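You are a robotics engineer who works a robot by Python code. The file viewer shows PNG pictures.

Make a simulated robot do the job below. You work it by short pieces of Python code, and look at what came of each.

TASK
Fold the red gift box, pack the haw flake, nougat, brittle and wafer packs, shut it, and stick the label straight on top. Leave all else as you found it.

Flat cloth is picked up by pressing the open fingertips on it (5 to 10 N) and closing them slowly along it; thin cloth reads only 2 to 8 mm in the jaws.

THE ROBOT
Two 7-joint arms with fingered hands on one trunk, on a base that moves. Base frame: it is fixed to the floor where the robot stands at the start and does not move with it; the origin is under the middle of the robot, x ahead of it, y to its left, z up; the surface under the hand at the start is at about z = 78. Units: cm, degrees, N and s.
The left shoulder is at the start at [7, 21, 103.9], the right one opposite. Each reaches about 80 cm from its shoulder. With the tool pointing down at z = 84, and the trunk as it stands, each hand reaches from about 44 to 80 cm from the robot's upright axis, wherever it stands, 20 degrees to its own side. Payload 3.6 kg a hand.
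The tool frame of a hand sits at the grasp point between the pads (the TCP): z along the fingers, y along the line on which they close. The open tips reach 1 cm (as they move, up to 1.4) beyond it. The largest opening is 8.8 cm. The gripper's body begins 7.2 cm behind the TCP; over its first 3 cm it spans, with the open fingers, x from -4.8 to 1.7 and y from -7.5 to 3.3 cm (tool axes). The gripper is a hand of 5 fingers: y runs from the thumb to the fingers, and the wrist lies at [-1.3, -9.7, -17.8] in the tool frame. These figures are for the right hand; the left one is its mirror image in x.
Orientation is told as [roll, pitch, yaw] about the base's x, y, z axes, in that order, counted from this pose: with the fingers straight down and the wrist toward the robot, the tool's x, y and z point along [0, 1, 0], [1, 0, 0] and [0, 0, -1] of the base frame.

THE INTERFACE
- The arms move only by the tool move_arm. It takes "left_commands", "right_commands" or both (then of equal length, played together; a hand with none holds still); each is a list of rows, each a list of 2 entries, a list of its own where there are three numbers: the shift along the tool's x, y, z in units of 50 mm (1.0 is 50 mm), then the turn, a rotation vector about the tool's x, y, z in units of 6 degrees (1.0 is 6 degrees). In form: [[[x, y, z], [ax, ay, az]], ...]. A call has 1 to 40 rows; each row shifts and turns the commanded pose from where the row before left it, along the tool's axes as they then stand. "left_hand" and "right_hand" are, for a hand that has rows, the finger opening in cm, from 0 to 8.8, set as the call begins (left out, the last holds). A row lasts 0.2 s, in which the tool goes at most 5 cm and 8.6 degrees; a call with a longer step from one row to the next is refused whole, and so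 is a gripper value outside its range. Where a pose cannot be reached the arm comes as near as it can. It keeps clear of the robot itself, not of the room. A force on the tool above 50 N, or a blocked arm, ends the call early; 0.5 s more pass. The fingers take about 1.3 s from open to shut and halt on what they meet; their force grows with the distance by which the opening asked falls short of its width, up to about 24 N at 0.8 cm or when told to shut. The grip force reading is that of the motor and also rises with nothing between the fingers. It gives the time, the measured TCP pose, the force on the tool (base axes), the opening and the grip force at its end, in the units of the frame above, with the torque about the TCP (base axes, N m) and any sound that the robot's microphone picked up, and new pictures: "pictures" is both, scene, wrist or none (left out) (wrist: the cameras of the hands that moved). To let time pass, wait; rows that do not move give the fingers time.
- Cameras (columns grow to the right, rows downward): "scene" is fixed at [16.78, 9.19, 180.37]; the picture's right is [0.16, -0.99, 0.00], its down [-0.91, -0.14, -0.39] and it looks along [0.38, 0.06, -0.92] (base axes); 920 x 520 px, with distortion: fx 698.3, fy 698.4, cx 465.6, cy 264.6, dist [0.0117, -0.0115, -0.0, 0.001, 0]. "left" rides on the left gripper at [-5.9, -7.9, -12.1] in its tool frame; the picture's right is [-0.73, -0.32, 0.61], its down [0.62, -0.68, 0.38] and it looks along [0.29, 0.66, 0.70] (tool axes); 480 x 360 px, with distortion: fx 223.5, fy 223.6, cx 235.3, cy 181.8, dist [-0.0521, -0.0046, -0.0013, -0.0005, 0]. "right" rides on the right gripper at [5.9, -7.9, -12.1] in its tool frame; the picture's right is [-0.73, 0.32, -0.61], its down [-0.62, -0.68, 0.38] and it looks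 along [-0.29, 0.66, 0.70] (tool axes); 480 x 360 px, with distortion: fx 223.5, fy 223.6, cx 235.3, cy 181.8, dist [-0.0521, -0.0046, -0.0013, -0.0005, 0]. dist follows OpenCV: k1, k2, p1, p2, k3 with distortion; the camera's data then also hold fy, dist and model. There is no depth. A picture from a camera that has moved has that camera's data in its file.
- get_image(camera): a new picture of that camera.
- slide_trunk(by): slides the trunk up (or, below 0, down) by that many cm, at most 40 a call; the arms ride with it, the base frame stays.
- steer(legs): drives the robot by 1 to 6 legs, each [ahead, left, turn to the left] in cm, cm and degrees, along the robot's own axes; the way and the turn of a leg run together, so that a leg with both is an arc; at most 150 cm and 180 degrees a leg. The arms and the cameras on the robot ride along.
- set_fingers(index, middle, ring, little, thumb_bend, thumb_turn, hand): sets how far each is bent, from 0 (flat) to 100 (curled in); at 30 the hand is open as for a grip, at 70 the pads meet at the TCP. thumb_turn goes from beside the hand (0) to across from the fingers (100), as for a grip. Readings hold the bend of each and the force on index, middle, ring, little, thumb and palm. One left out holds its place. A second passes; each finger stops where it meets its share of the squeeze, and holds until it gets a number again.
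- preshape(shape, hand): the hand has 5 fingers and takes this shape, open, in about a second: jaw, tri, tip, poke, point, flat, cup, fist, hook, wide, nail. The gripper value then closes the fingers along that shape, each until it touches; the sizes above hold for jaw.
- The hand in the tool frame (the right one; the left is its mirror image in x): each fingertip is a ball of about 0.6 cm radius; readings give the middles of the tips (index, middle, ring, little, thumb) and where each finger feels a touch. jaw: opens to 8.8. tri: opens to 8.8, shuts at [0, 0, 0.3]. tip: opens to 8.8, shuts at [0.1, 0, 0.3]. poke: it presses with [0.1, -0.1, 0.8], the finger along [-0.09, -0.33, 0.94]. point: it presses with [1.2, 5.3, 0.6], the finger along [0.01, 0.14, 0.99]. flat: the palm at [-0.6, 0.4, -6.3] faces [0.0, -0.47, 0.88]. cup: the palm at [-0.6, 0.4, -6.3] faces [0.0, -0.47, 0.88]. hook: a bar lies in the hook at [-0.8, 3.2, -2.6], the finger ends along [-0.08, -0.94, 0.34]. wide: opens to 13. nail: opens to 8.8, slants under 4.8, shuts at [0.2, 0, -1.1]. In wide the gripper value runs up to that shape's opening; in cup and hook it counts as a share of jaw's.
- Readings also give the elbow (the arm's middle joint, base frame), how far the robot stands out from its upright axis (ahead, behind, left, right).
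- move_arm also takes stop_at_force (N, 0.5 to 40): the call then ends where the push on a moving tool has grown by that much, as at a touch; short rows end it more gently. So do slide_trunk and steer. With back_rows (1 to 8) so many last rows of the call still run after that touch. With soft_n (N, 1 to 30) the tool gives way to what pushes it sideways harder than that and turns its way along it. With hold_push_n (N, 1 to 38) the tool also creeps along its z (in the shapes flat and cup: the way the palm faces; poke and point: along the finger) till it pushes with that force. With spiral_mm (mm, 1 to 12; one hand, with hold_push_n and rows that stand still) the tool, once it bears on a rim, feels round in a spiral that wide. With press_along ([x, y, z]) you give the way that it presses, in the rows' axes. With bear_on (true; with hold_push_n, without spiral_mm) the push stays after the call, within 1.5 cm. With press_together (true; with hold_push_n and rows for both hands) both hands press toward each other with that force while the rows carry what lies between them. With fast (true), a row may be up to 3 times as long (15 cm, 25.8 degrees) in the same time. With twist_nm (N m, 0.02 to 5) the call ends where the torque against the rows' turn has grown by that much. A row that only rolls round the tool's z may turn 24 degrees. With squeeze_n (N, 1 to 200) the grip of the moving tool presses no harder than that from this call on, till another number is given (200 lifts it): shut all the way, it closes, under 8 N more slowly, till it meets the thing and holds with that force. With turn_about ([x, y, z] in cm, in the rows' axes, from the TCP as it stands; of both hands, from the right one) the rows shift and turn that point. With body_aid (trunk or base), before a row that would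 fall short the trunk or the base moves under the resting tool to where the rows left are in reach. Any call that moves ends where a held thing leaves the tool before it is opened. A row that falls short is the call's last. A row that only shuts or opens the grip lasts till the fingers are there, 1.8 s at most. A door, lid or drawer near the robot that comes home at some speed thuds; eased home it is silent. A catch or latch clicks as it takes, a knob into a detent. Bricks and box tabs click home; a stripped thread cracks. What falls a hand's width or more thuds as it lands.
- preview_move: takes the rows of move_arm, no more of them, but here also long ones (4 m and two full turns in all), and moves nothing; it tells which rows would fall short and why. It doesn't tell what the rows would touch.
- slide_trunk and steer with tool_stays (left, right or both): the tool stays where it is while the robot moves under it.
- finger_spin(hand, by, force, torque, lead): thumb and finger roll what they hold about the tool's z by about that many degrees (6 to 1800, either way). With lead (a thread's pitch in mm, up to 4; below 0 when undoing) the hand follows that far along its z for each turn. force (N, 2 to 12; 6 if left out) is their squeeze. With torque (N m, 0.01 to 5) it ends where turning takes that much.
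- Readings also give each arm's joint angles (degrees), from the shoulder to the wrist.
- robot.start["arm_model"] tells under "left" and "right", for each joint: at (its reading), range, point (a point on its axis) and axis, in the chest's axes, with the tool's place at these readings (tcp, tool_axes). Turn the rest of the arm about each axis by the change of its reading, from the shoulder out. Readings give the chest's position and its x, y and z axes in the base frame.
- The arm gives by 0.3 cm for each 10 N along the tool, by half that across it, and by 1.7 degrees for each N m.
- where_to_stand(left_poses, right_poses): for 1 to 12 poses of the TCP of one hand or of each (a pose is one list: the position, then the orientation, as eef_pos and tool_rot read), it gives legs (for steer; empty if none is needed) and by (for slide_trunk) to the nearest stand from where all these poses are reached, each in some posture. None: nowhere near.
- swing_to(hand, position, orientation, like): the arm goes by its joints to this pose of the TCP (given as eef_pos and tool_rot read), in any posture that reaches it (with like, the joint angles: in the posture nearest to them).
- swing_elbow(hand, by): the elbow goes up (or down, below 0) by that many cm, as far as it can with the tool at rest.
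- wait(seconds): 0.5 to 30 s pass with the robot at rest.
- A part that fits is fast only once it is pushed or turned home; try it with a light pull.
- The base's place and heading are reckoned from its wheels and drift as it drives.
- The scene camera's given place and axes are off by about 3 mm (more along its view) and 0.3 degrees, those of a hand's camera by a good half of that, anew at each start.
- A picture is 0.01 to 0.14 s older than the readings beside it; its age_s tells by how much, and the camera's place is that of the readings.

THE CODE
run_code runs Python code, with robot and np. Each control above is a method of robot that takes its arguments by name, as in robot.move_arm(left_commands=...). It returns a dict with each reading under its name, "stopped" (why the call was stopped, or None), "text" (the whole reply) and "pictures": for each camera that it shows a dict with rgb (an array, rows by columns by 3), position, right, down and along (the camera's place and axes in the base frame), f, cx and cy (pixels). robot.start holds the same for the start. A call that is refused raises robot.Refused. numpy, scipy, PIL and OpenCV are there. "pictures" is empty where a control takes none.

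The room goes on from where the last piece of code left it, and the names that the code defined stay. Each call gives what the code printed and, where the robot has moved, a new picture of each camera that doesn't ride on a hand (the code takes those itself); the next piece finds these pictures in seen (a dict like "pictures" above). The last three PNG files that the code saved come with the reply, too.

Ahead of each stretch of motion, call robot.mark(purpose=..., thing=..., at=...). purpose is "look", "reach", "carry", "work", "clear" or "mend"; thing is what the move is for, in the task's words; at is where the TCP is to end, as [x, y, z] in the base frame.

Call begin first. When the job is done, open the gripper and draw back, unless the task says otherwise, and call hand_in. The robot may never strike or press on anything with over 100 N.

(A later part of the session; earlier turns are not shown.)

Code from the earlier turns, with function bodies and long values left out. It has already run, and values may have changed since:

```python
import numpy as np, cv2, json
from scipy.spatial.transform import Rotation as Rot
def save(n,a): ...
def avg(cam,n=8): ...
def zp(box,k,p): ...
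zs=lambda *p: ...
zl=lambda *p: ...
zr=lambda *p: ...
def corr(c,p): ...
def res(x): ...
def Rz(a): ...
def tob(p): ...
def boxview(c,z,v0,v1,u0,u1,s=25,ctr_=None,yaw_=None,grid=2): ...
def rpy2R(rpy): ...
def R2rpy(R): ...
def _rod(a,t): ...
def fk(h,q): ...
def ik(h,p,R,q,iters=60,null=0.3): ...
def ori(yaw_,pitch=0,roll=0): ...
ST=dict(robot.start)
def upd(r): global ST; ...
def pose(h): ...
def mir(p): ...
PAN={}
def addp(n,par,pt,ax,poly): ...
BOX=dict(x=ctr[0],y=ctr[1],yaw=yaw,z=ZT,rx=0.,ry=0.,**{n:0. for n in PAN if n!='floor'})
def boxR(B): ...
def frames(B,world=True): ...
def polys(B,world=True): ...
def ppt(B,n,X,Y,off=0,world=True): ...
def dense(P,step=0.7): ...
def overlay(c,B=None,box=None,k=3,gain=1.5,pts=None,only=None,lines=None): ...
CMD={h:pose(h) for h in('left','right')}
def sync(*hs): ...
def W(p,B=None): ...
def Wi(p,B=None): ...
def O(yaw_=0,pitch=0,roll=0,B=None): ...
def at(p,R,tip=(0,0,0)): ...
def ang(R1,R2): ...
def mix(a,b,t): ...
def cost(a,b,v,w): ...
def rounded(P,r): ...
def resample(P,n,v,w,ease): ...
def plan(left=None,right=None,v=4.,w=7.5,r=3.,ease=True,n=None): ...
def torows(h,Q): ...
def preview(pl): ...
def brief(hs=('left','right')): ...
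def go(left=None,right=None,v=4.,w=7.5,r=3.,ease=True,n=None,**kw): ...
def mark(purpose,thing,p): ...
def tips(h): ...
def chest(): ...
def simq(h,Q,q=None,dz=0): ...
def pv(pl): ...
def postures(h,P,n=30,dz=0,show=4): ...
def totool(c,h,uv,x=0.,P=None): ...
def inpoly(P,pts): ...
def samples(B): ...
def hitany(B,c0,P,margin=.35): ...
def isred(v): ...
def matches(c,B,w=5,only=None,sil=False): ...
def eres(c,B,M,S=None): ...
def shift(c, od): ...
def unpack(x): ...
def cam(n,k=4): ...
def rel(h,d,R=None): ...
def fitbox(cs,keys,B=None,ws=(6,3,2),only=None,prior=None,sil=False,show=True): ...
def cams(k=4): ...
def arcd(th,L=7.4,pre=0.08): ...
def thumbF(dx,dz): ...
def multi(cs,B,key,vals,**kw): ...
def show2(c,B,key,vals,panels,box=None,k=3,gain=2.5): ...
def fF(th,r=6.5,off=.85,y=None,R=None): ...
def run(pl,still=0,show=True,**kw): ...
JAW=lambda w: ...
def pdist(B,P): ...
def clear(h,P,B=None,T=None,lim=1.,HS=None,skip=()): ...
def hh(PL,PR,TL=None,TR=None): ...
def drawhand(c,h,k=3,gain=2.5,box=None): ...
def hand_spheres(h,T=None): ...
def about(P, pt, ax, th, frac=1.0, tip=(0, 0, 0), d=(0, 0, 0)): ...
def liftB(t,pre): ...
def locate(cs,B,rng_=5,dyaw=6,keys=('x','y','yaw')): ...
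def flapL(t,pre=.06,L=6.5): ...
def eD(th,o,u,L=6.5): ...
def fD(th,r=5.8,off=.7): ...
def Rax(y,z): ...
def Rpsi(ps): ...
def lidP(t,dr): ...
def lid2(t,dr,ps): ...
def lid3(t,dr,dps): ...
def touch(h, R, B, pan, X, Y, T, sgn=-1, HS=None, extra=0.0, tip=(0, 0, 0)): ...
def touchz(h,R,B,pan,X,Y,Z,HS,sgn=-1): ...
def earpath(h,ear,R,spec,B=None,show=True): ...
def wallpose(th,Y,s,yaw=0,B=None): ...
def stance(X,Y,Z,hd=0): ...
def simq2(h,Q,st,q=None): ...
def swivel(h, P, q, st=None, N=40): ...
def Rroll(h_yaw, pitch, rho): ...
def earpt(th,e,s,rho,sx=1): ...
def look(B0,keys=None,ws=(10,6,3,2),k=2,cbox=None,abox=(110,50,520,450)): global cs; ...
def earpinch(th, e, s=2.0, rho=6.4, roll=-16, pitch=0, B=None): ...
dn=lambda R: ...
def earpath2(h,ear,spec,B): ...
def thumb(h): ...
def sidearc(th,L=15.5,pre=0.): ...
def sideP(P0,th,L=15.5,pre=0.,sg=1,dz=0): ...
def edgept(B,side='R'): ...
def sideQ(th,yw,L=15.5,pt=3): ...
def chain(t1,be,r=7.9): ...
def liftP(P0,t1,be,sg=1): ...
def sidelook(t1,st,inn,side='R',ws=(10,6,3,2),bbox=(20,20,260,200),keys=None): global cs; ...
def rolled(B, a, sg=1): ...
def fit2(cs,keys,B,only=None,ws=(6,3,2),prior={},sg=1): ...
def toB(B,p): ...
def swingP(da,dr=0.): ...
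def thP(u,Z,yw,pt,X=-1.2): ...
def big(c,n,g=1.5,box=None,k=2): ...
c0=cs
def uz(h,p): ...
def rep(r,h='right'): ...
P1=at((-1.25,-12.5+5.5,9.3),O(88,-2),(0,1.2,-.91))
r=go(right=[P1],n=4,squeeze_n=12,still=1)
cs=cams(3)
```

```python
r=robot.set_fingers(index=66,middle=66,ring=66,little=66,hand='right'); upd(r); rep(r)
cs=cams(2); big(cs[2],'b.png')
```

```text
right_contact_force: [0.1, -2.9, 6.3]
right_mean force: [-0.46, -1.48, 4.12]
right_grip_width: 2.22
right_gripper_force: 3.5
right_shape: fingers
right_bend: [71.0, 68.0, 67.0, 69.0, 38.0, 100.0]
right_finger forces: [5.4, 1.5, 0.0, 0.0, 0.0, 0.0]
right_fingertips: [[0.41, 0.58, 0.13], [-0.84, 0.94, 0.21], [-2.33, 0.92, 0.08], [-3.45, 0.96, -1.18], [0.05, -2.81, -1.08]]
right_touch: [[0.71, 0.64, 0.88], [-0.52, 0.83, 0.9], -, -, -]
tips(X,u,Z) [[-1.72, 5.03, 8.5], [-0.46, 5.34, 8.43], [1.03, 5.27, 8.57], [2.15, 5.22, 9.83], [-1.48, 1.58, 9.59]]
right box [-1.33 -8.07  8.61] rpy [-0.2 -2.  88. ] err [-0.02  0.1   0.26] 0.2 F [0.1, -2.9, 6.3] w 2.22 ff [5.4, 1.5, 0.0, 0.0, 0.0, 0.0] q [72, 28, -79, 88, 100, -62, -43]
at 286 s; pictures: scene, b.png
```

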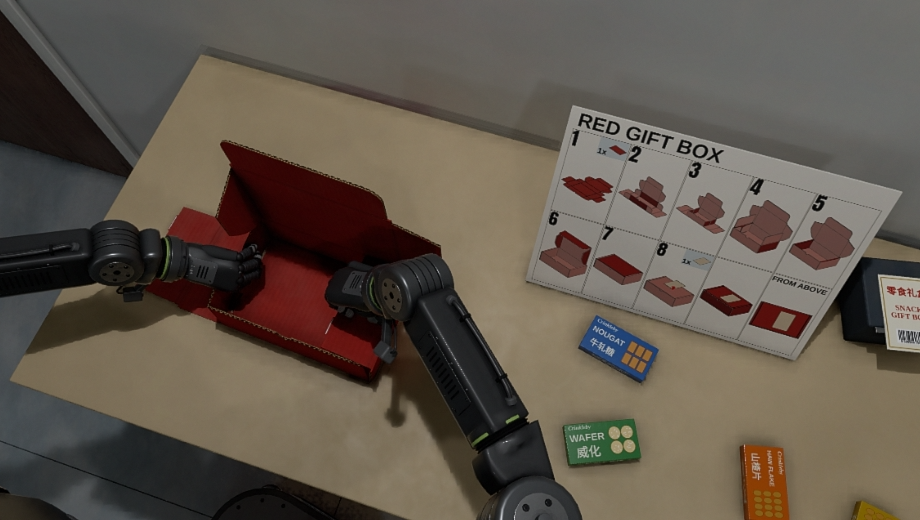

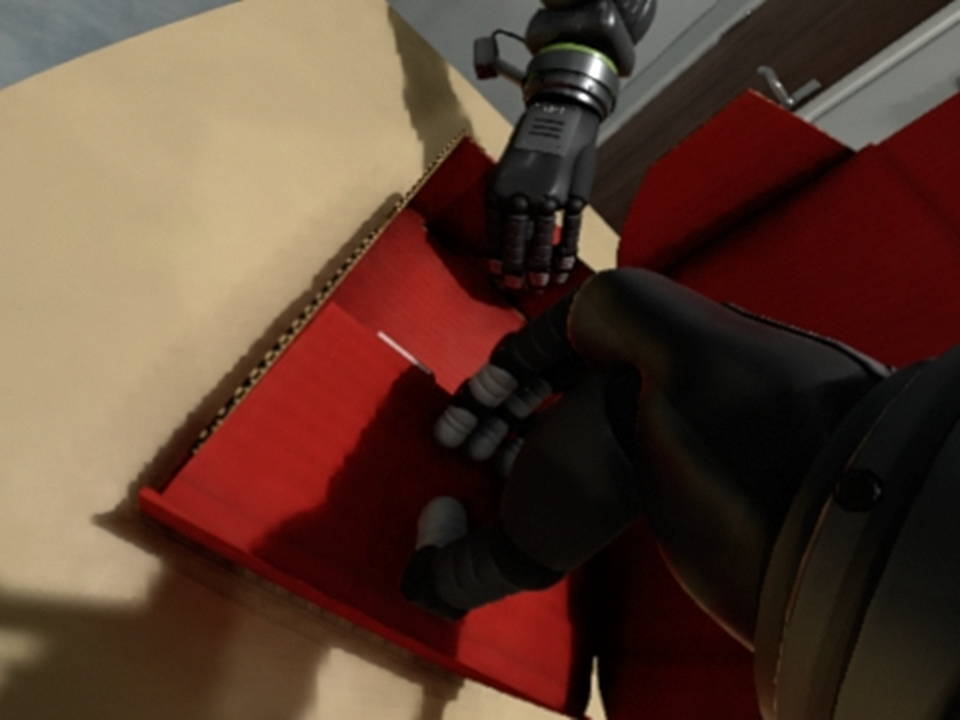

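```python
cs=cams(6)
big(cs[2],'a.png',1.7,(55,130,215,290),6); big(cs[0],'b.png',1.8,(300,300,410,390),9); big(cs[1],'c.png',2.5,(100,20,220,160),6.5)
for n in ['outR','stripR','inR','earFR','front','back']: print(n,{k:(np.round(v,2).tolist() if not isinstance(v,str) and v is not None else v) for k,v in PAN[n].items()})
```

```text
outR {'par': 'floor', 'pt': [0.0, -12.5, 0.08], 'ax': [-1.0, 0.0, 0.0], 'poly': [[-8.15, -12.5, 0.08], [-8.15, -20.1, 0.08], [8.15, -20.1, 0.08], [8.15, -12.5, 0.08]]}
stripR {'par': 'outR', 'pt': [0.0, -20.1, 0.08], 'ax': [-1.0, 0.0, 0.0], 'poly': [[-7.8, -20.1, 0.08], [-7.8, -20.7, 0.08], [7.8, -20.7, 0.08], [7.8, -20.1, 0.08]]}
inR {'par': 'stripR', 'pt': [0.0, -20.7, 0.08], 'ax': [-1.0, 0.0, 0.0], 'poly': [[-7.8, -20.7, 0.08], [-7.45, -28.0, 0.08], [-5.7, -28.0, 0.08], [-5.6, -28.3, 0.08], [-2.9, -28.3, 0.08], [-2.8, -28.0, 0.08], [2.8, -28.0, 0.08], [2.9, -28.3, 0.08], [5.6, -28.3, 0.08], [5.7, -28.0, 0.08], [7.45, -28.0, 0.08], [7.8, -20.7, 0.08]]}
earFR {'par': 'front', 'pt': [0.0, -12.25, 0.08], 'ax': [-1.0, 0.0, 0.0], 'poly': [[-8.35, -12.25, 0.08], [-8.35, -19.5, 0.08], [-8.7, -19.9, 0.08], [-13.7, -19.9, 0.08], [-14.85, -17.4, 0.08], [-15.3, -12.25, 0.08]]}
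front {'par': 'floor', 'pt': [-8.1, 0.0, 0.08], 'ax': [0.0, 1.0, 0.0], 'poly': [[-8.1, -12.25, 0.08], [-8.1, 12.25, 0.08], [-15.5, 12.25, 0.08], [-15.5, 1.1, 0.08], [-14.75, 0.8, 0.08], [-14.4, 0.0, 0.08], [-14.75, -0.8, 0.08], [-15.5, -1.1, 0.08], [-15.5, -12.25, 0.08]]}
back {'par': 'floor', 'pt': [8.1, 0.0, 0.08], 'ax': [0.0, -1.0, 0.0], 'poly': [[8.1, -12.25, 0.08], [8.1, 12.25, 0.08], [15.55, 12.25, 0.08], [15.55, -12.25, 0.08]]}
at 286 s; pictures: a.png, b.png, c.png
```

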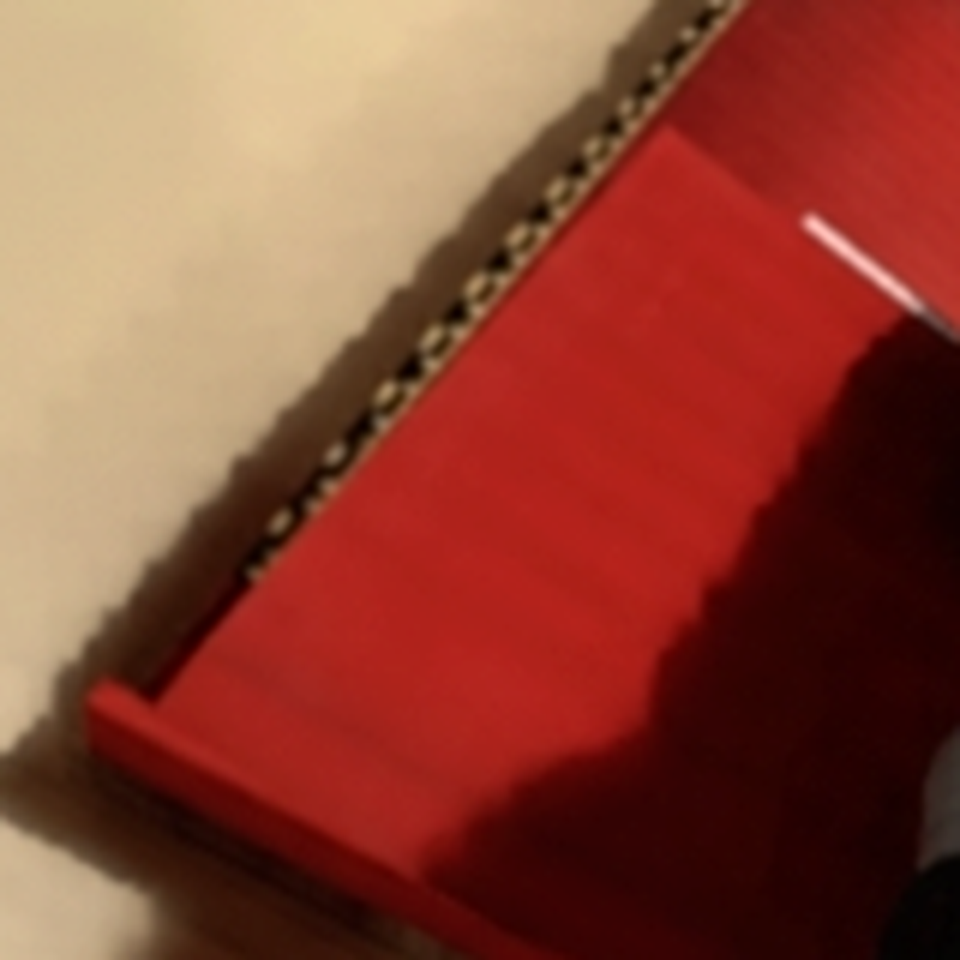

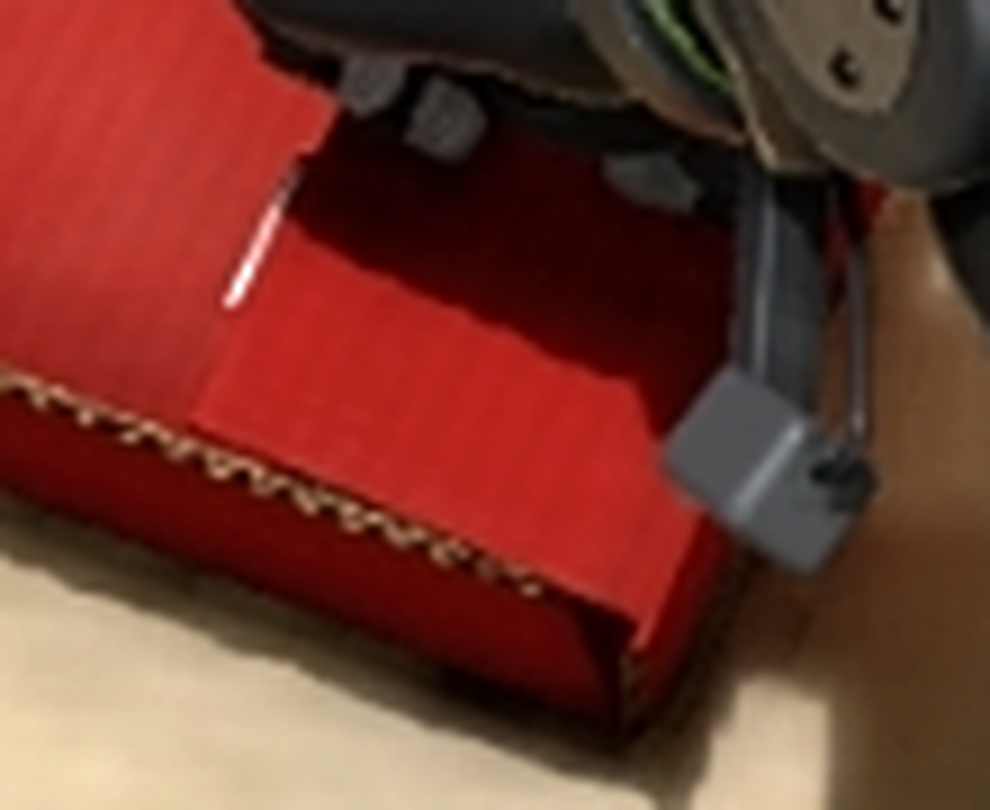

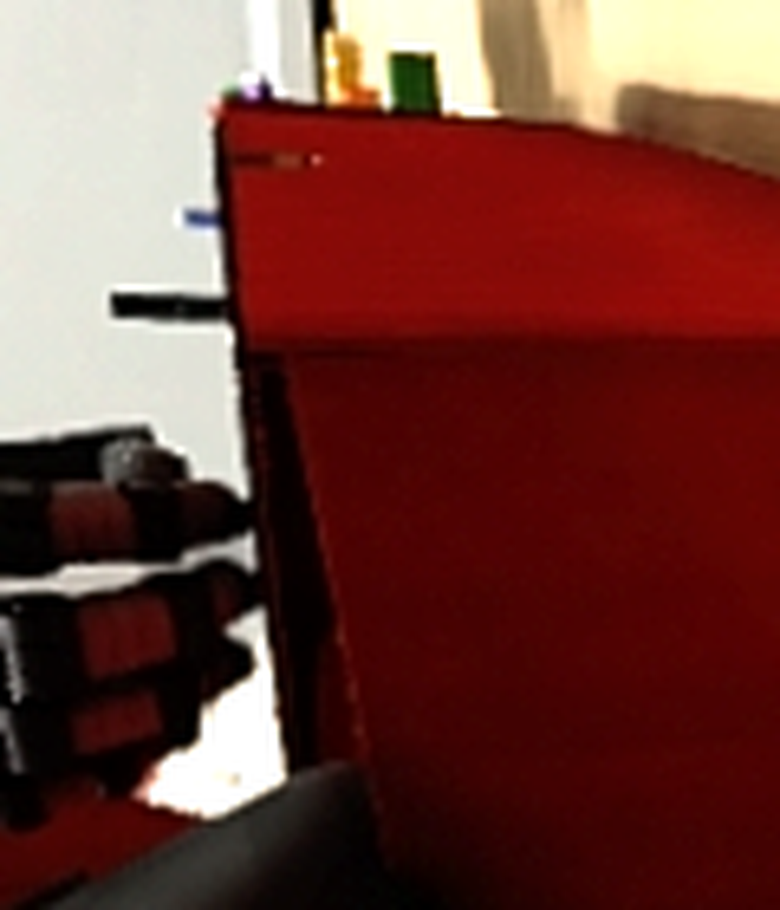

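```python
B0=dict(BOX); B0.update(outR=82,stripR=90,inR=8,roll=0.)
B1=fit2(cs,['x','y','yaw','front','back','lid','outR','stripR','inR'],B0,ws=(5,3,2))
if isinstance(B1,tuple): print([type(x) for x in B1]); B1=B1[0]
print({k:round(float(v),2) for k,v in B1.items()})
save('a.png',overlay(cs[2],B1,(40,40,340,360),3,1.6)); save('b.png',overlay(cs[0],B1,(190,130,460,400),3.5,1.7))
Rm=pose('left')[1]; print(R2rpy(Rz(BOX['yaw']).T@Rm),R2rpy(Rz(BOX['yaw']).T@CMD['left'][1]),ang(Rm,CMD['left'][1]))
from scipy.spatial.transform import Rotation as Ro
print('meas-cmd rotvec box',np.degrees(Rz(BOX['yaw']).T@Ro.from_matrix(Rm@CMD['left'][1].T).as_rotvec()), Wi(pose('left')[0]),Wi(CMD['left'][0]))
```

```text
{'x': 49.12, 'y': 36.9, 'yaw': -12.09, 'front': 88.1, 'back': 90.11, 'lid': 1.86, 'outR': 80.04, 'stripR': 98.55, 'inR': 8.06} [(88, 0.53), (90, 0.45), (26, 0.53)]
{'x': 49.12, 'y': 36.9, 'yaw': -12.09, 'z': 78.2, 'rx': -0.0, 'ry': 0.0, 'front': 88.1, 'back': 90.11, 'lid': 1.86, 'tuck': 0.0, 'earFL': 85.0, 'earBL': 88.0, 'dustL': 92.58, 'outL': 0.0, 'stripL': 0.0, 'inL': 0.0, 'earFR': 92.0, 'earBR': 101.0, 'dustR': 0.0, 'outR': 80.04, 'stripR': 98.55, 'inR': 8.06, 'roll': 0.0}
Traceback (most recent call last):
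  File "code131", line 7, in <module>
    Rm=pose('left')[1]; print(R2rpy(Rz(BOX['yaw']).T@Rm),R2rpy(Rz(BOX['yaw']).T@CMD['left'][1]),ang(Rm,CMD['left'][1]))
       ~~~~^^^^^^^^
  File "code8", line 7, in pose
    def pose(h): return np.array(ST[h+'_eef_pos'],float),rpy2R(ST[h+'_tool_rot'])
                                                         ~~~~~^^^^^^^^^^^^^^^^^^^
  File "code7", line 4, in rpy2R
    def rpy2R(rpy): return Rot.from_euler('xyz',rpy,degrees=True).as_matrix()@B0
                           ~~~~~~~~~~~~~~~~~~~~~~~~~~~~~~~~~~~~~~~~~~~~~~~~~~^~~
ValueError: matmul: Input operand 1 does not have enough dimensions (has 0, gufunc core with signature (n?,k),(k,m?)->(n?,m?) requires 1)
at 286 s; pictures: a.png, b.png
```

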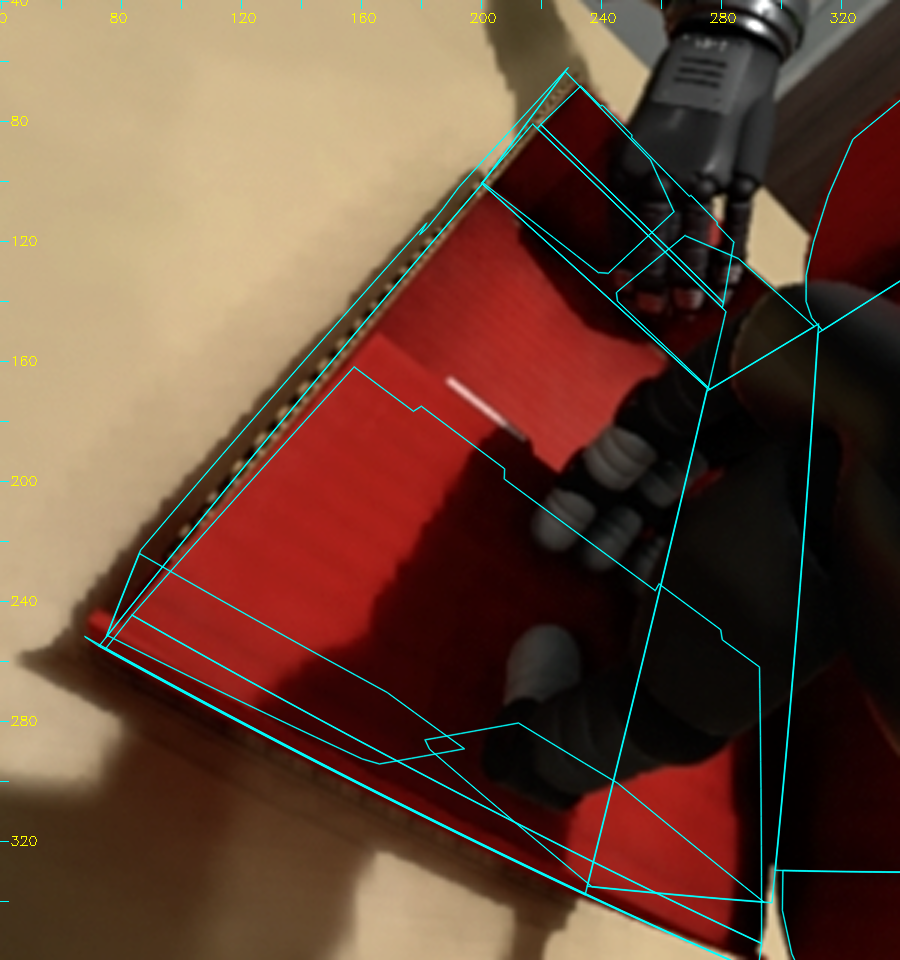

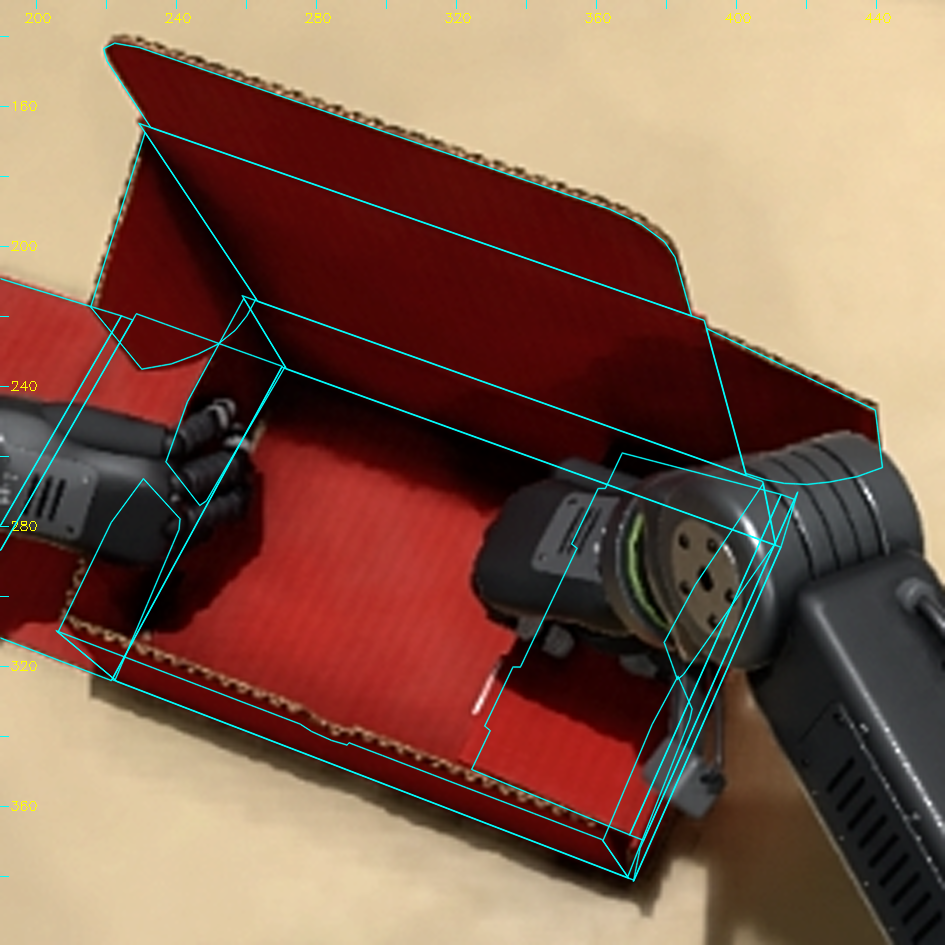

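```python
B0=np.array([[0,1,0],[1,0,0],[0,0,-1.]]).T
print(pose('right')[1].round(3), CMD['right'][1].round(3))
Rm=pose('left')[1]; print(R2rpy(Rz(BOX['yaw']).T@Rm),R2rpy(Rz(BOX['yaw']).T@CMD['left'][1]),ang(Rm,CMD['left'][1]))
print('meas-cmd rotvec box',np.degrees(Rz(BOX['yaw']).T@Rot.from_matrix(Rm@CMD['left'][1].T).as_rotvec()), Wi(pose('left')[0]),Wi(CMD['left'][0]))
am=robot.start['arm_model']; print([j['range'] for j in am['right']['joints']] if 'joints' in am['right'] else am['right'])
```

```text
[[-0.97   0.242  0.012]
 [ 0.242  0.97   0.033]
 [-0.003  0.035 -0.999]] [[-0.97   0.242  0.008]
 [ 0.242  0.97   0.034]
 [ 0.     0.035 -0.999]]
[ 40.4   0.6 -99.5] [ 42.04631651   0.75392676 -99.57058054] 1.6558311778222305
meas-cmd rotvec box [0.12091209 1.64895492 0.09002682] [ 1.80550555 12.28381658  1.92675915] [ 1.59012698 12.37759693  2.14513012]
{'at': [117.08, 10.41, -100.68, 105.72, -102.95, 80.8, -82.71], 'range': [[-66.0, 170.0], [-23.0, 147.0], [-147.0, 147.0], [2.0, 144.0], [-164.0, 164.0], [-81.0, 81.0], [-172.0, 172.0]], 'point': [[6.84, -14.41, 0.0], [6.84, -21.21, -0.01], [14.89, -22.87, 4.12], [34.39, -23.96, 13.52], [37.0, -14.57, 12.84], [36.93, 4.83, 8.87], [40.25, 4.84, 4.48]], 'axis': [[0.0, -1.0, -0.0017], [0.4567, 0.0015, -0.8896], [0.875, -0.1814, 0.4488], [-0.419, 0.1807, 0.8898], [-0.0035, 0.9797, -0.2006], [-0.7909, -0.1255, -0.5989], [0.6034, 0.0021, -0.7974]], 'slides': [False, False, False, False, False, False, False], 'tcp': [46.65, 6.13, -8.89], 'tool_axes': [[-0.0001, 1.0, 0.0025], [1.0, 0.0001, 0.002], [0.002, 0.0025, -1.0]]}
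at 286 s; pictures: none, as the robot has not moved
```

```python
FT=(0,.7,.88)
P1=at((-1.25,-12.5+5.15,8.15),O(88,5),FT)
mark('work','red gift box: right inner wall',P1[0])
r=go(right=[P1],n=3,still=0)
r=robot.set_fingers(thumb_bend=0,hand='right'); upd(r); rep(r)
pl_,Rl_=CMD['left']; Rb=Rz(BOX['yaw']); Rl2=Rb@_rod(np.array([0,1.,0]),np.radians(4.7))@Rb.T@Rl_
mark('work','red gift box: hold by the back-left ear',pose('left')[0])
r=go(left=[(pl_,Rl2)],n=3,still=3,hold_push_n=7,bear_on=True,press_along=dn(Rl2)); rep(r,'left')
cs=cams(4); big(cs[2],'a.png',1.5); big(cs[0],'b.png',1.8,(190,200,440,390),4)
```

```text
t 287.4 stopped: None ["right joints allow a turn about the tool's z of: [160.0, -50.0]", 'stops so far: 1, the hardest at 52 N']
right box [-1.48 -7.78  9.  ] rpy [ 0.3  4.8 87.9] err [-0.16  0.23 -0.09] 0.4 F [-0.6, 0.9, 0.9] w 2.43 ff [0.0, 1.5, 0.1, 0.1, 0.0, 0.1] q [76, 25, -82, 88, 96, -66, -38]
right_contact_force: [-0.2, 1.3, 0.8]
right_mean force: [0.17, 0.4, 1.54]
right_grip_width: 4.25
right_gripper_force: 0.8
right_shape: fingers
right_bend: [70.0, 67.0, 66.0, 67.0, 0.0, 100.0]
right_finger forces: [0.0, 1.5, 0.0, 0.1, 0.1, 0.1]
right_fingertips: [[0.49, 0.81, 0.27], [-0.78, 0.97, 0.43], [-2.37, 1.13, 0.07], [-3.55, 1.21, -1.12], [-1.51, -4.59, -0.51]]
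right_touch: [-, [-1.0, 0.78, 0.96], -, -, -]
tips(X,u,Z) [[-1.92, 5.51, 8.62], [-0.65, 5.61, 8.44], [0.95, 5.74, 8.78], [2.14, 5.87, 9.95], [-0.12, 0.12, 9.84]]
right box [-1.46 -7.79  8.96] rpy [ 0.3  4.8 87.9] err [-0.15  0.21 -0.13] 0.4 F [-0.2, 1.3, 0.8] w 4.25 ff [0.0, 1.5, 0.0, 0.1, 0.1, 0.1] q [76, 25, -82, 88, 96, -66, -38]
t 290.7 stopped: None ["left joints allow a turn about the tool's z of: [170.0, -10.0]", 'stops so far: 1, the hardest at 52 N']
left box [ 1.58 12.3   1.88] rpy [ 37.8   0.  -99.7] err [-0.03 -0.08 -0.27] 0.4 F [-3.7, -0.6, 8.0] w 0.01 ff [11.6, 6.2, 2.5, 1.9, 21.4, 1.4] q [49, 69, -74, 111, 85, -25, -74]
left_contact_force: [-3.7, -0.6, 8.0]
left_mean force: [-2.75, -0.46, 6.66]
left_grip_width: 0.01
left_gripper_force: 22.4
left_shape: jaw
left_bend: [70.0, 71.0, 71.0, 72.0, 69.0, 100.0]
left_finger forces: [11.6, 6.2, 2.5, 1.9, 21.4, 1.4]
left_fingertips: [[-0.37, 0.38, 0.3], [0.88, 0.35, 0.3], [2.27, 0.16, 0.0], [3.6, 0.11, -0.98], [-0.04, -0.61, 0.26]]
left_touch: [[-0.53, 0.09, 0.26], [0.89, -0.03, 0.28], [2.18, -0.2, 0.05], [3.48, -0.36, -1.04], [0.04, -0.15, 0.23]]
tips(X,u,Z) [[1.41, 0.56, 1.41], [2.39, 0.7, 2.18], [3.32, 0.66, 3.27], [3.77, 0.69, 4.86], [1.81, -0.38, 1.65]]
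left box [ 1.58 12.3   1.88] rpy [ 37.8   0.  -99.7] err [-0.03 -0.08 -0.27] 0.4 F [-3.7, -0.6, 8.0] w 0.01 ff [11.6, 6.2, 2.5, 1.9, 21.4, 1.4] q [49, 69, -74, 111, 85, -25, -74]
at 291 s; pictures: scene, a.png, b.png
```

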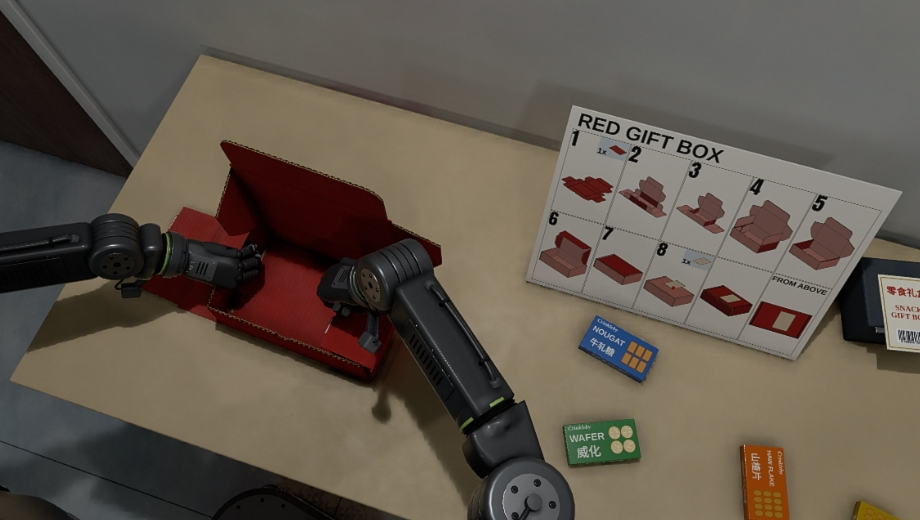

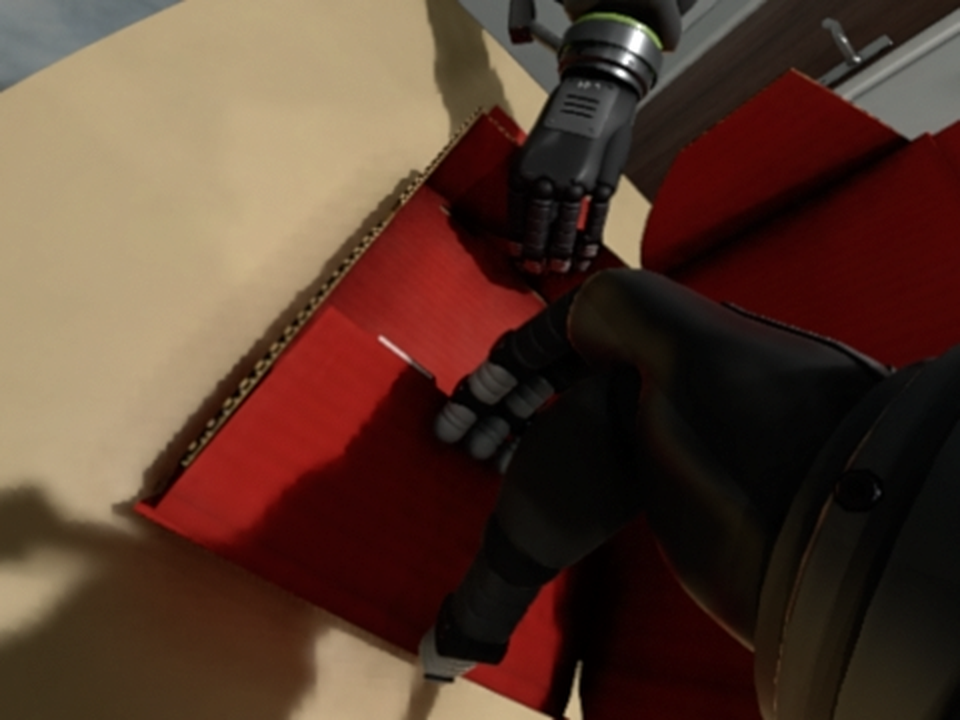

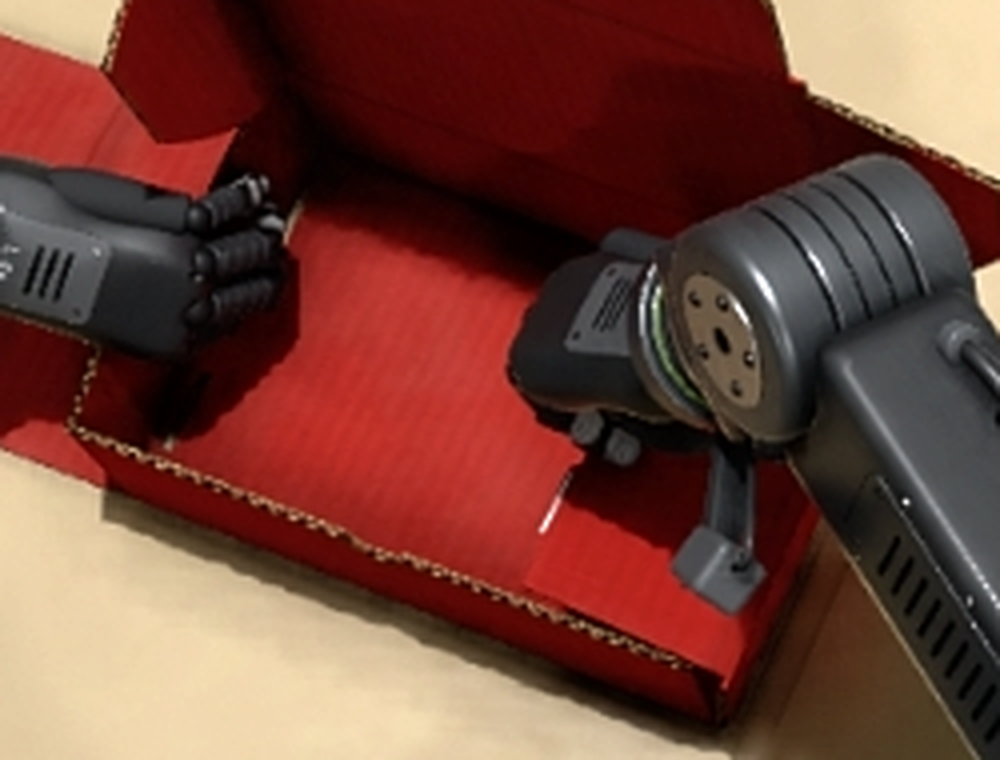

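```python
p0=Wi(CMD['right'][0]); print(p0)
Q=[at((-1.25,p0[1]-d,z),O(88,5)) for d,z in[(1.7,9.1),(2.9,9.1),(3.7,9.05),(4.15,9.0)]]
mark('work','red gift box: right inner wall',Q[-1][0])
r=run({'right':Q},still=2,right_hand=8.8); rep(r)
cs=cams(3); big(cs[2],'a.png',1.5); big(cs[0],'b.png',1.8,(190,200,440,390),4)
```

```text
[-1.27166    -7.97026116  9.08766035]
t 292.3 stopped: None ["right joints allow a turn about the tool's z of: [180.0, -50.0]", 'stops so far: 1, the hardest at 52 N']
right box [ -1.38 -12.1    8.83] rpy [ 0.2  4.8 88. ] err [-0.13  0.05 -0.17] 0.3 F [0.0, -0.3, 0.3] w 7.74 ff [0.6, 1.2, 0.0, 0.1, 0.0, 0.0] q [76, 31, -81, 89, 99, -67, -42]
right_contact_force: [0.0, -0.3, 0.3]
right_mean force: [-0.31, 0.12, 1.2]
right_grip_width: 7.74
right_gripper_force: 0.0
right_shape: nail
right_bend: [31.0, 93.0, 95.0, 96.0, 34.0, 97.0]
right_finger forces: [0.6, 1.2, 0.0, 0.1, 0.0, 0.0]
right_fingertips: [[0.03, 4.96, 0.15], [-0.6, -0.28, -4.09], [-2.15, -0.61, -4.61], [-3.1, -0.71, -5.18], [-0.04, -5.01, 0.13]]
right_touch: [[0.34, 3.72, -2.03], [-1.03, 3.07, -1.87], -, -, -]
tips(X,u,Z) [[-1.24, 5.33, 8.26], [-0.77, 0.44, 12.92], [0.77, 0.1, 13.46], [1.72, 0.01, 14.04], [-1.52, -4.6, 9.12]]
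right box [ -1.38 -12.1    8.83] rpy [ 0.2  4.8 88. ] err [-0.13  0.05 -0.17] 0.3 F [0.0, -0.3, 0.3] w 7.74 ff [0.6, 1.2, 0.0, 0.1, 0.0, 0.0] q [76, 31, -81, 89, 99, -67, -42]
at 294 s; pictures: scene, a.png, b.png
```

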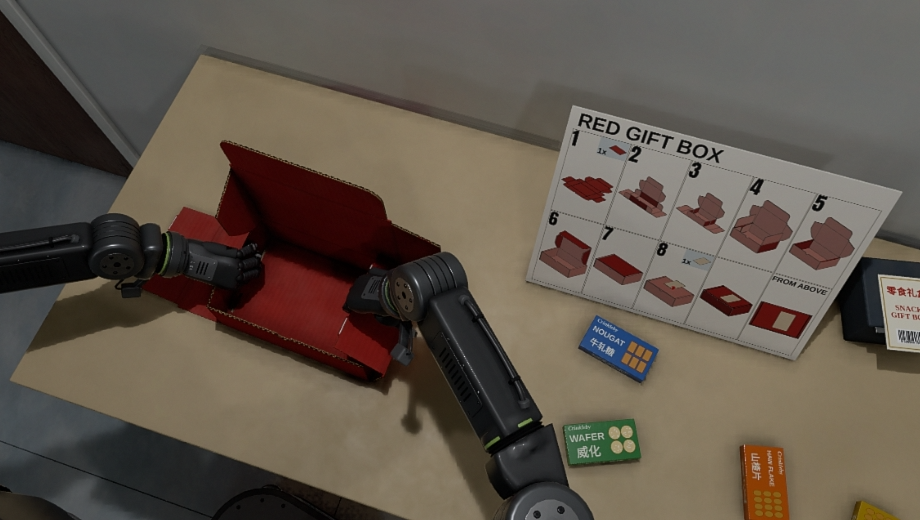

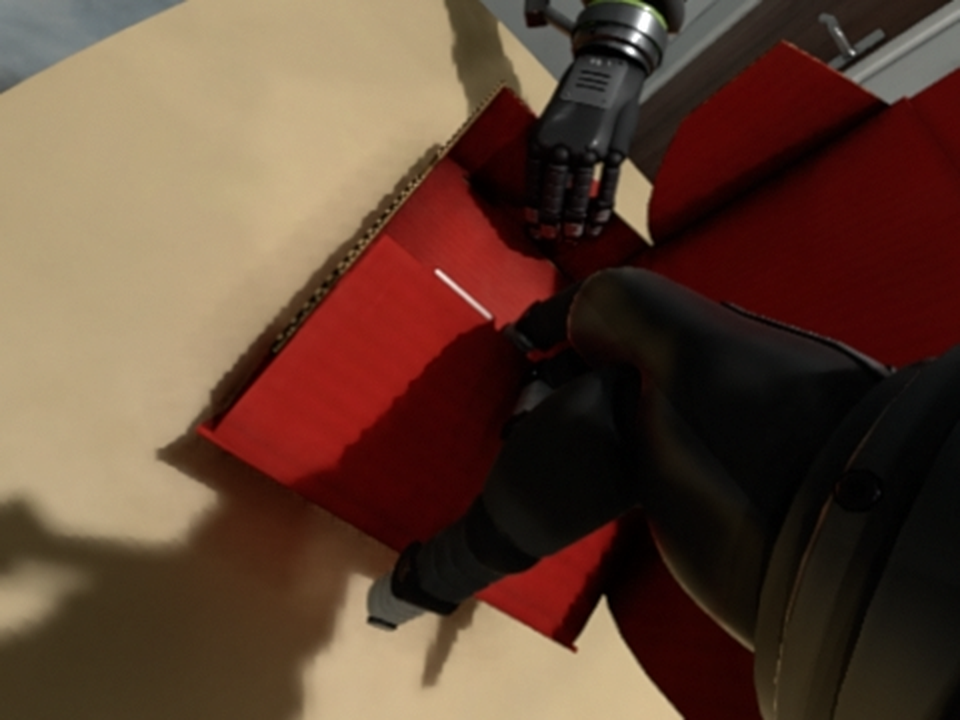

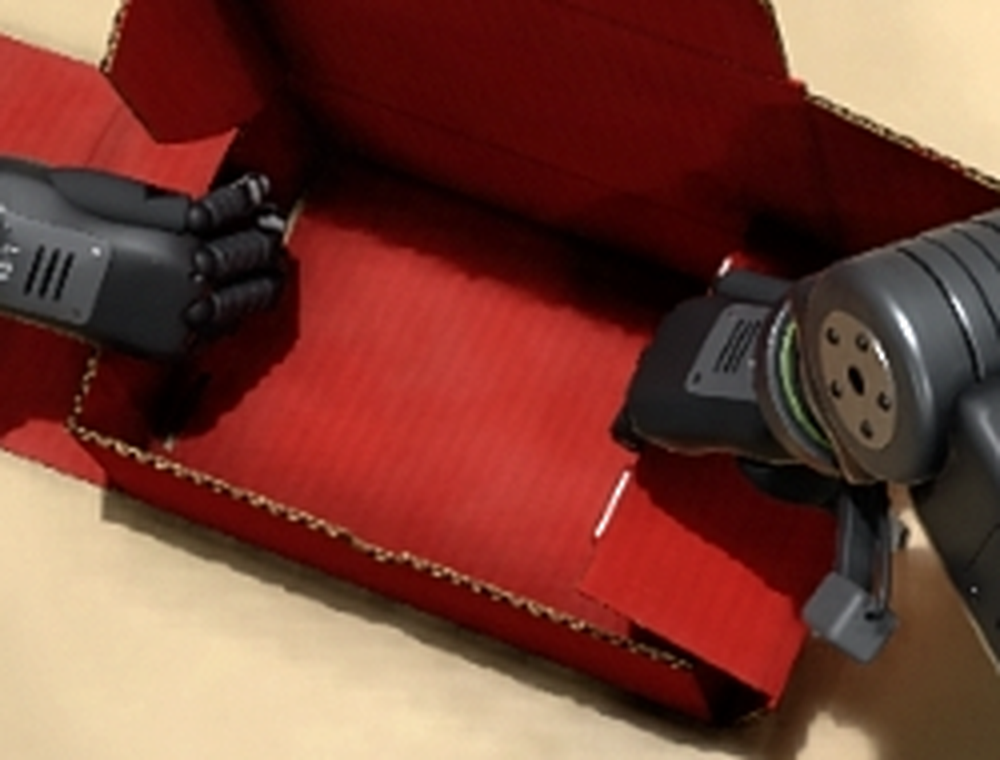

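```python
robot.mark(purpose='mend',thing='red gift box: right inner wall',at=pose('right')[0].tolist())
r=robot.set_fingers(index=8,middle=64,ring=64,little=64,hand='right'); upd(r); rep(r)
cs=cams(3); big(cs[2],'a.png',1.5); big(cs[0],'b.png',1.8,(190,200,440,390),4); big(cs[1],'c.png',2,(0,0,240,200),4)
```

```text
right_contact_force: [0.4, -1.1, 0.5]
right_mean force: [-0.17, -0.34, 0.6]
right_grip_width: 10.99
right_gripper_force: 0.6
right_shape: fingers
right_bend: [9.0, 80.0, 81.0, 81.0, 34.0, 97.0]
right_finger forces: [0.1, 0.8, 0.0, 0.0, 0.0, 0.0]
right_fingertips: [[0.64, 7.45, -1.27], [-0.89, 0.07, -1.87], [-2.2, -0.02, -2.45], [-3.16, 0.0, -3.05], [-0.04, -5.01, 0.13]]
right_touch: [-, [-0.7, 3.92, -2.03], -, -, -]
tips(X,u,Z) [[-1.72, 7.78, 9.62], [-0.44, 0.43, 10.83], [0.86, 0.34, 11.41], [1.83, 0.37, 12.01], [-1.48, -4.77, 9.27]]
right box [ -1.35 -12.27   8.98] rpy [ 0.2  4.8 88. ] err [-0.13 -0.12 -0.02] 0.3 F [0.4, -1.1, 0.5] w 10.99 ff [0.1, 0.8, 0.0, 0.0, 0.0, 0.0] q [76, 31, -81, 90, 99, -67, -42]
at 296 s; pictures: scene, a.png, b.png, c.png
```

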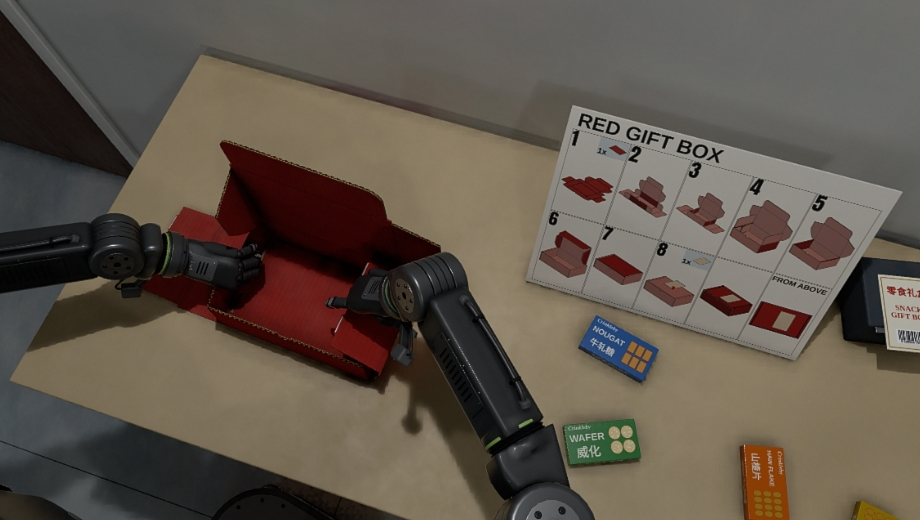

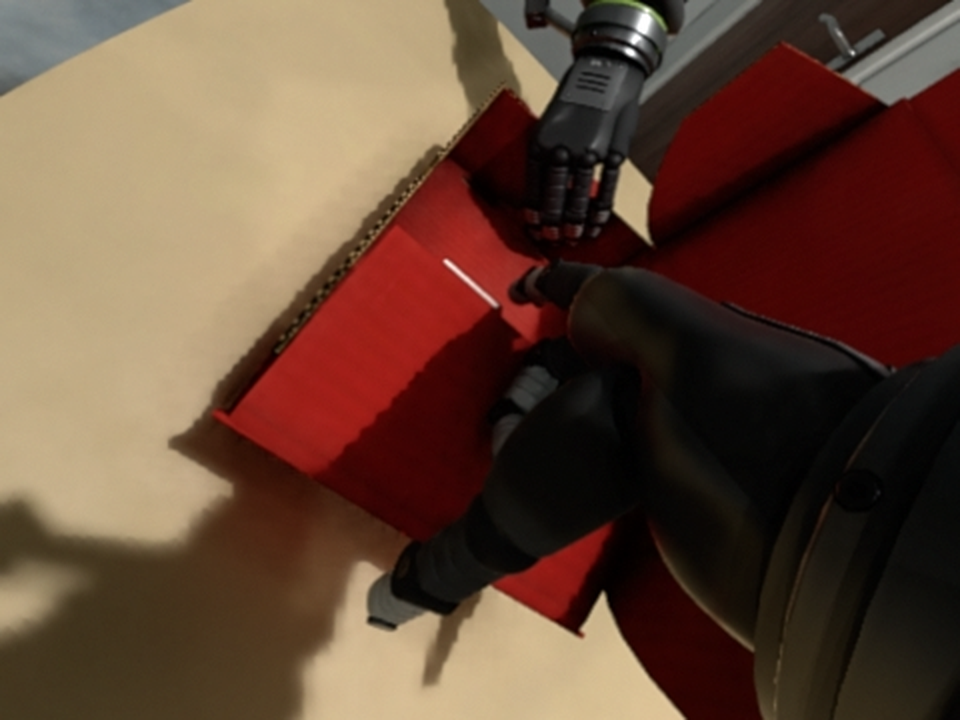

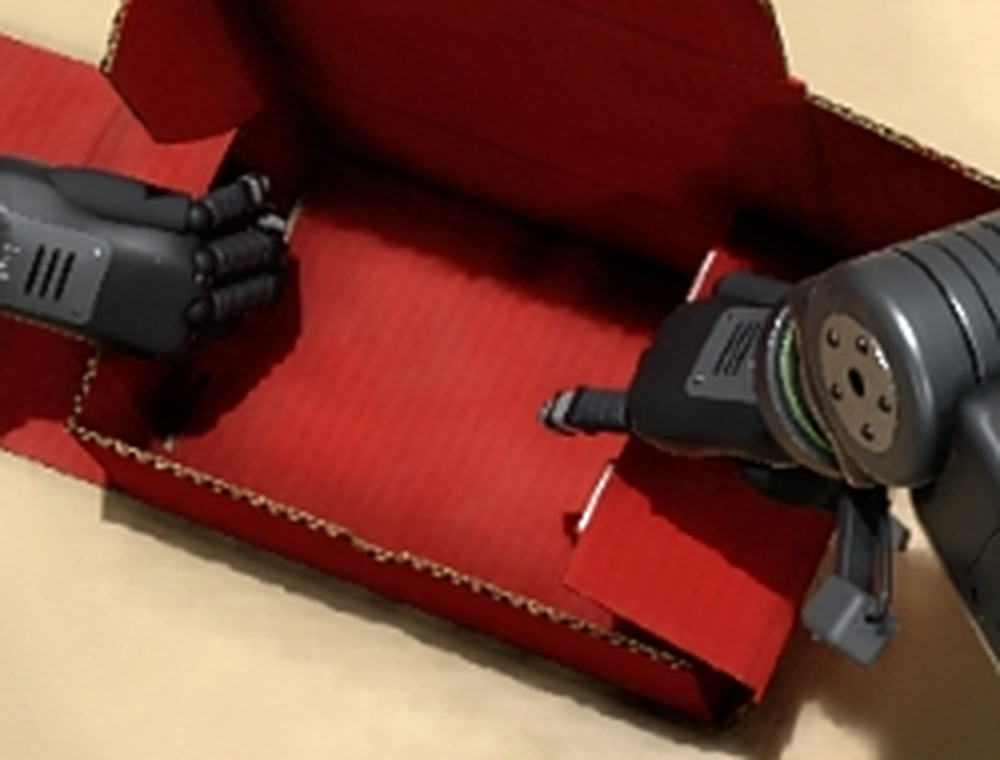

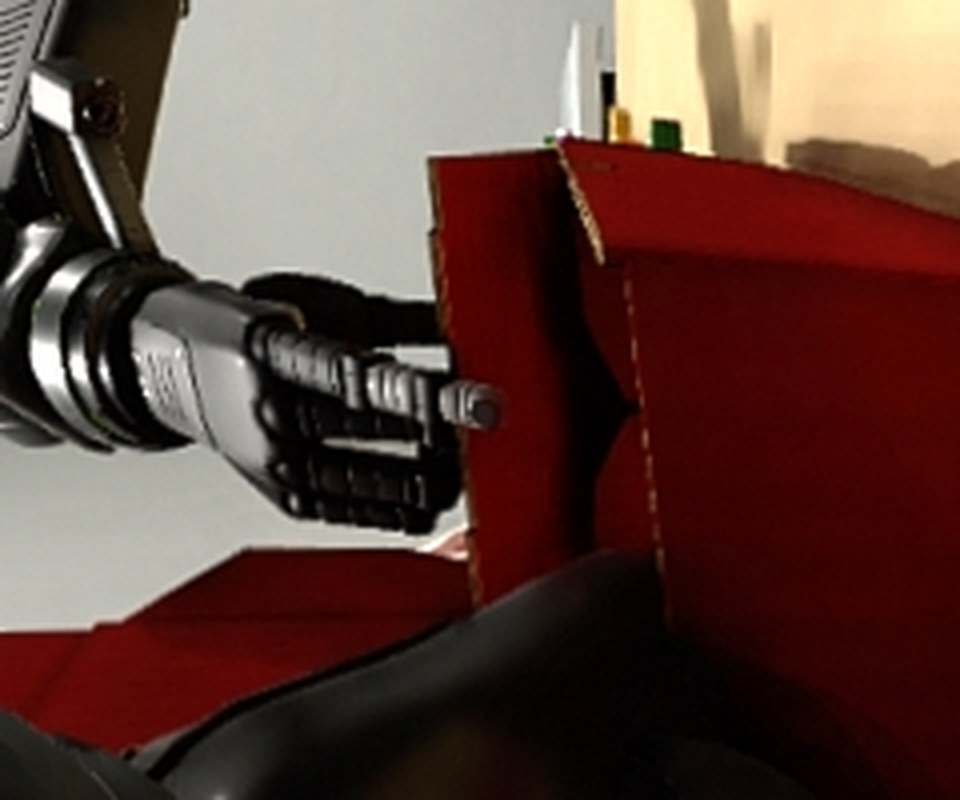

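```python
r=robot.set_fingers(middle=50,ring=50,little=50,hand='right'); upd(r); rep(r)
cs=cams(3); big(cs[2],'a.png',1.5); big(cs[0],'b.png',1.8,(190,200,440,390),4); big(cs[1],'c.png',2,(0,0,240,200),4)
```

```text
right_contact_force: [0.1, -0.7, 0.8]
right_mean force: [-0.27, -1.18, 1.28]
right_grip_width: 11.16
right_gripper_force: 0.7
right_shape: fingers
right_bend: [6.0, 66.0, 70.0, 73.0, 34.0, 97.0]
right_finger forces: [0.1, 1.7, 0.1, 0.0, 0.0, 0.0]
right_fingertips: [[0.86, 7.47, -1.4], [-0.8, 1.78, -0.58], [-2.28, 1.49, -0.94], [-3.31, 0.93, -2.14], [-0.04, -5.01, 0.13]]
right_touch: [-, [-0.81, 3.53, -0.37], -, -, -]
tips(X,u,Z) [[-1.9, 7.8, 9.78], [-0.47, 2.0, 9.43], [1.0, 1.68, 9.81], [2.01, 1.18, 11.05], [-1.51, -4.79, 9.3]]
right box [ -1.34 -12.29   9.01] rpy [ 0.2  4.8 87.7] err [-0.13 -0.14  0.01] 0.4 F [0.1, -0.7, 0.8] w 11.16 ff [0.1, 1.7, 0.1, 0.0, 0.0, 0.0] q [76, 31, -81, 90, 99, -67, -42]
at 298 s; pictures: scene, a.png, b.png, c.png
```

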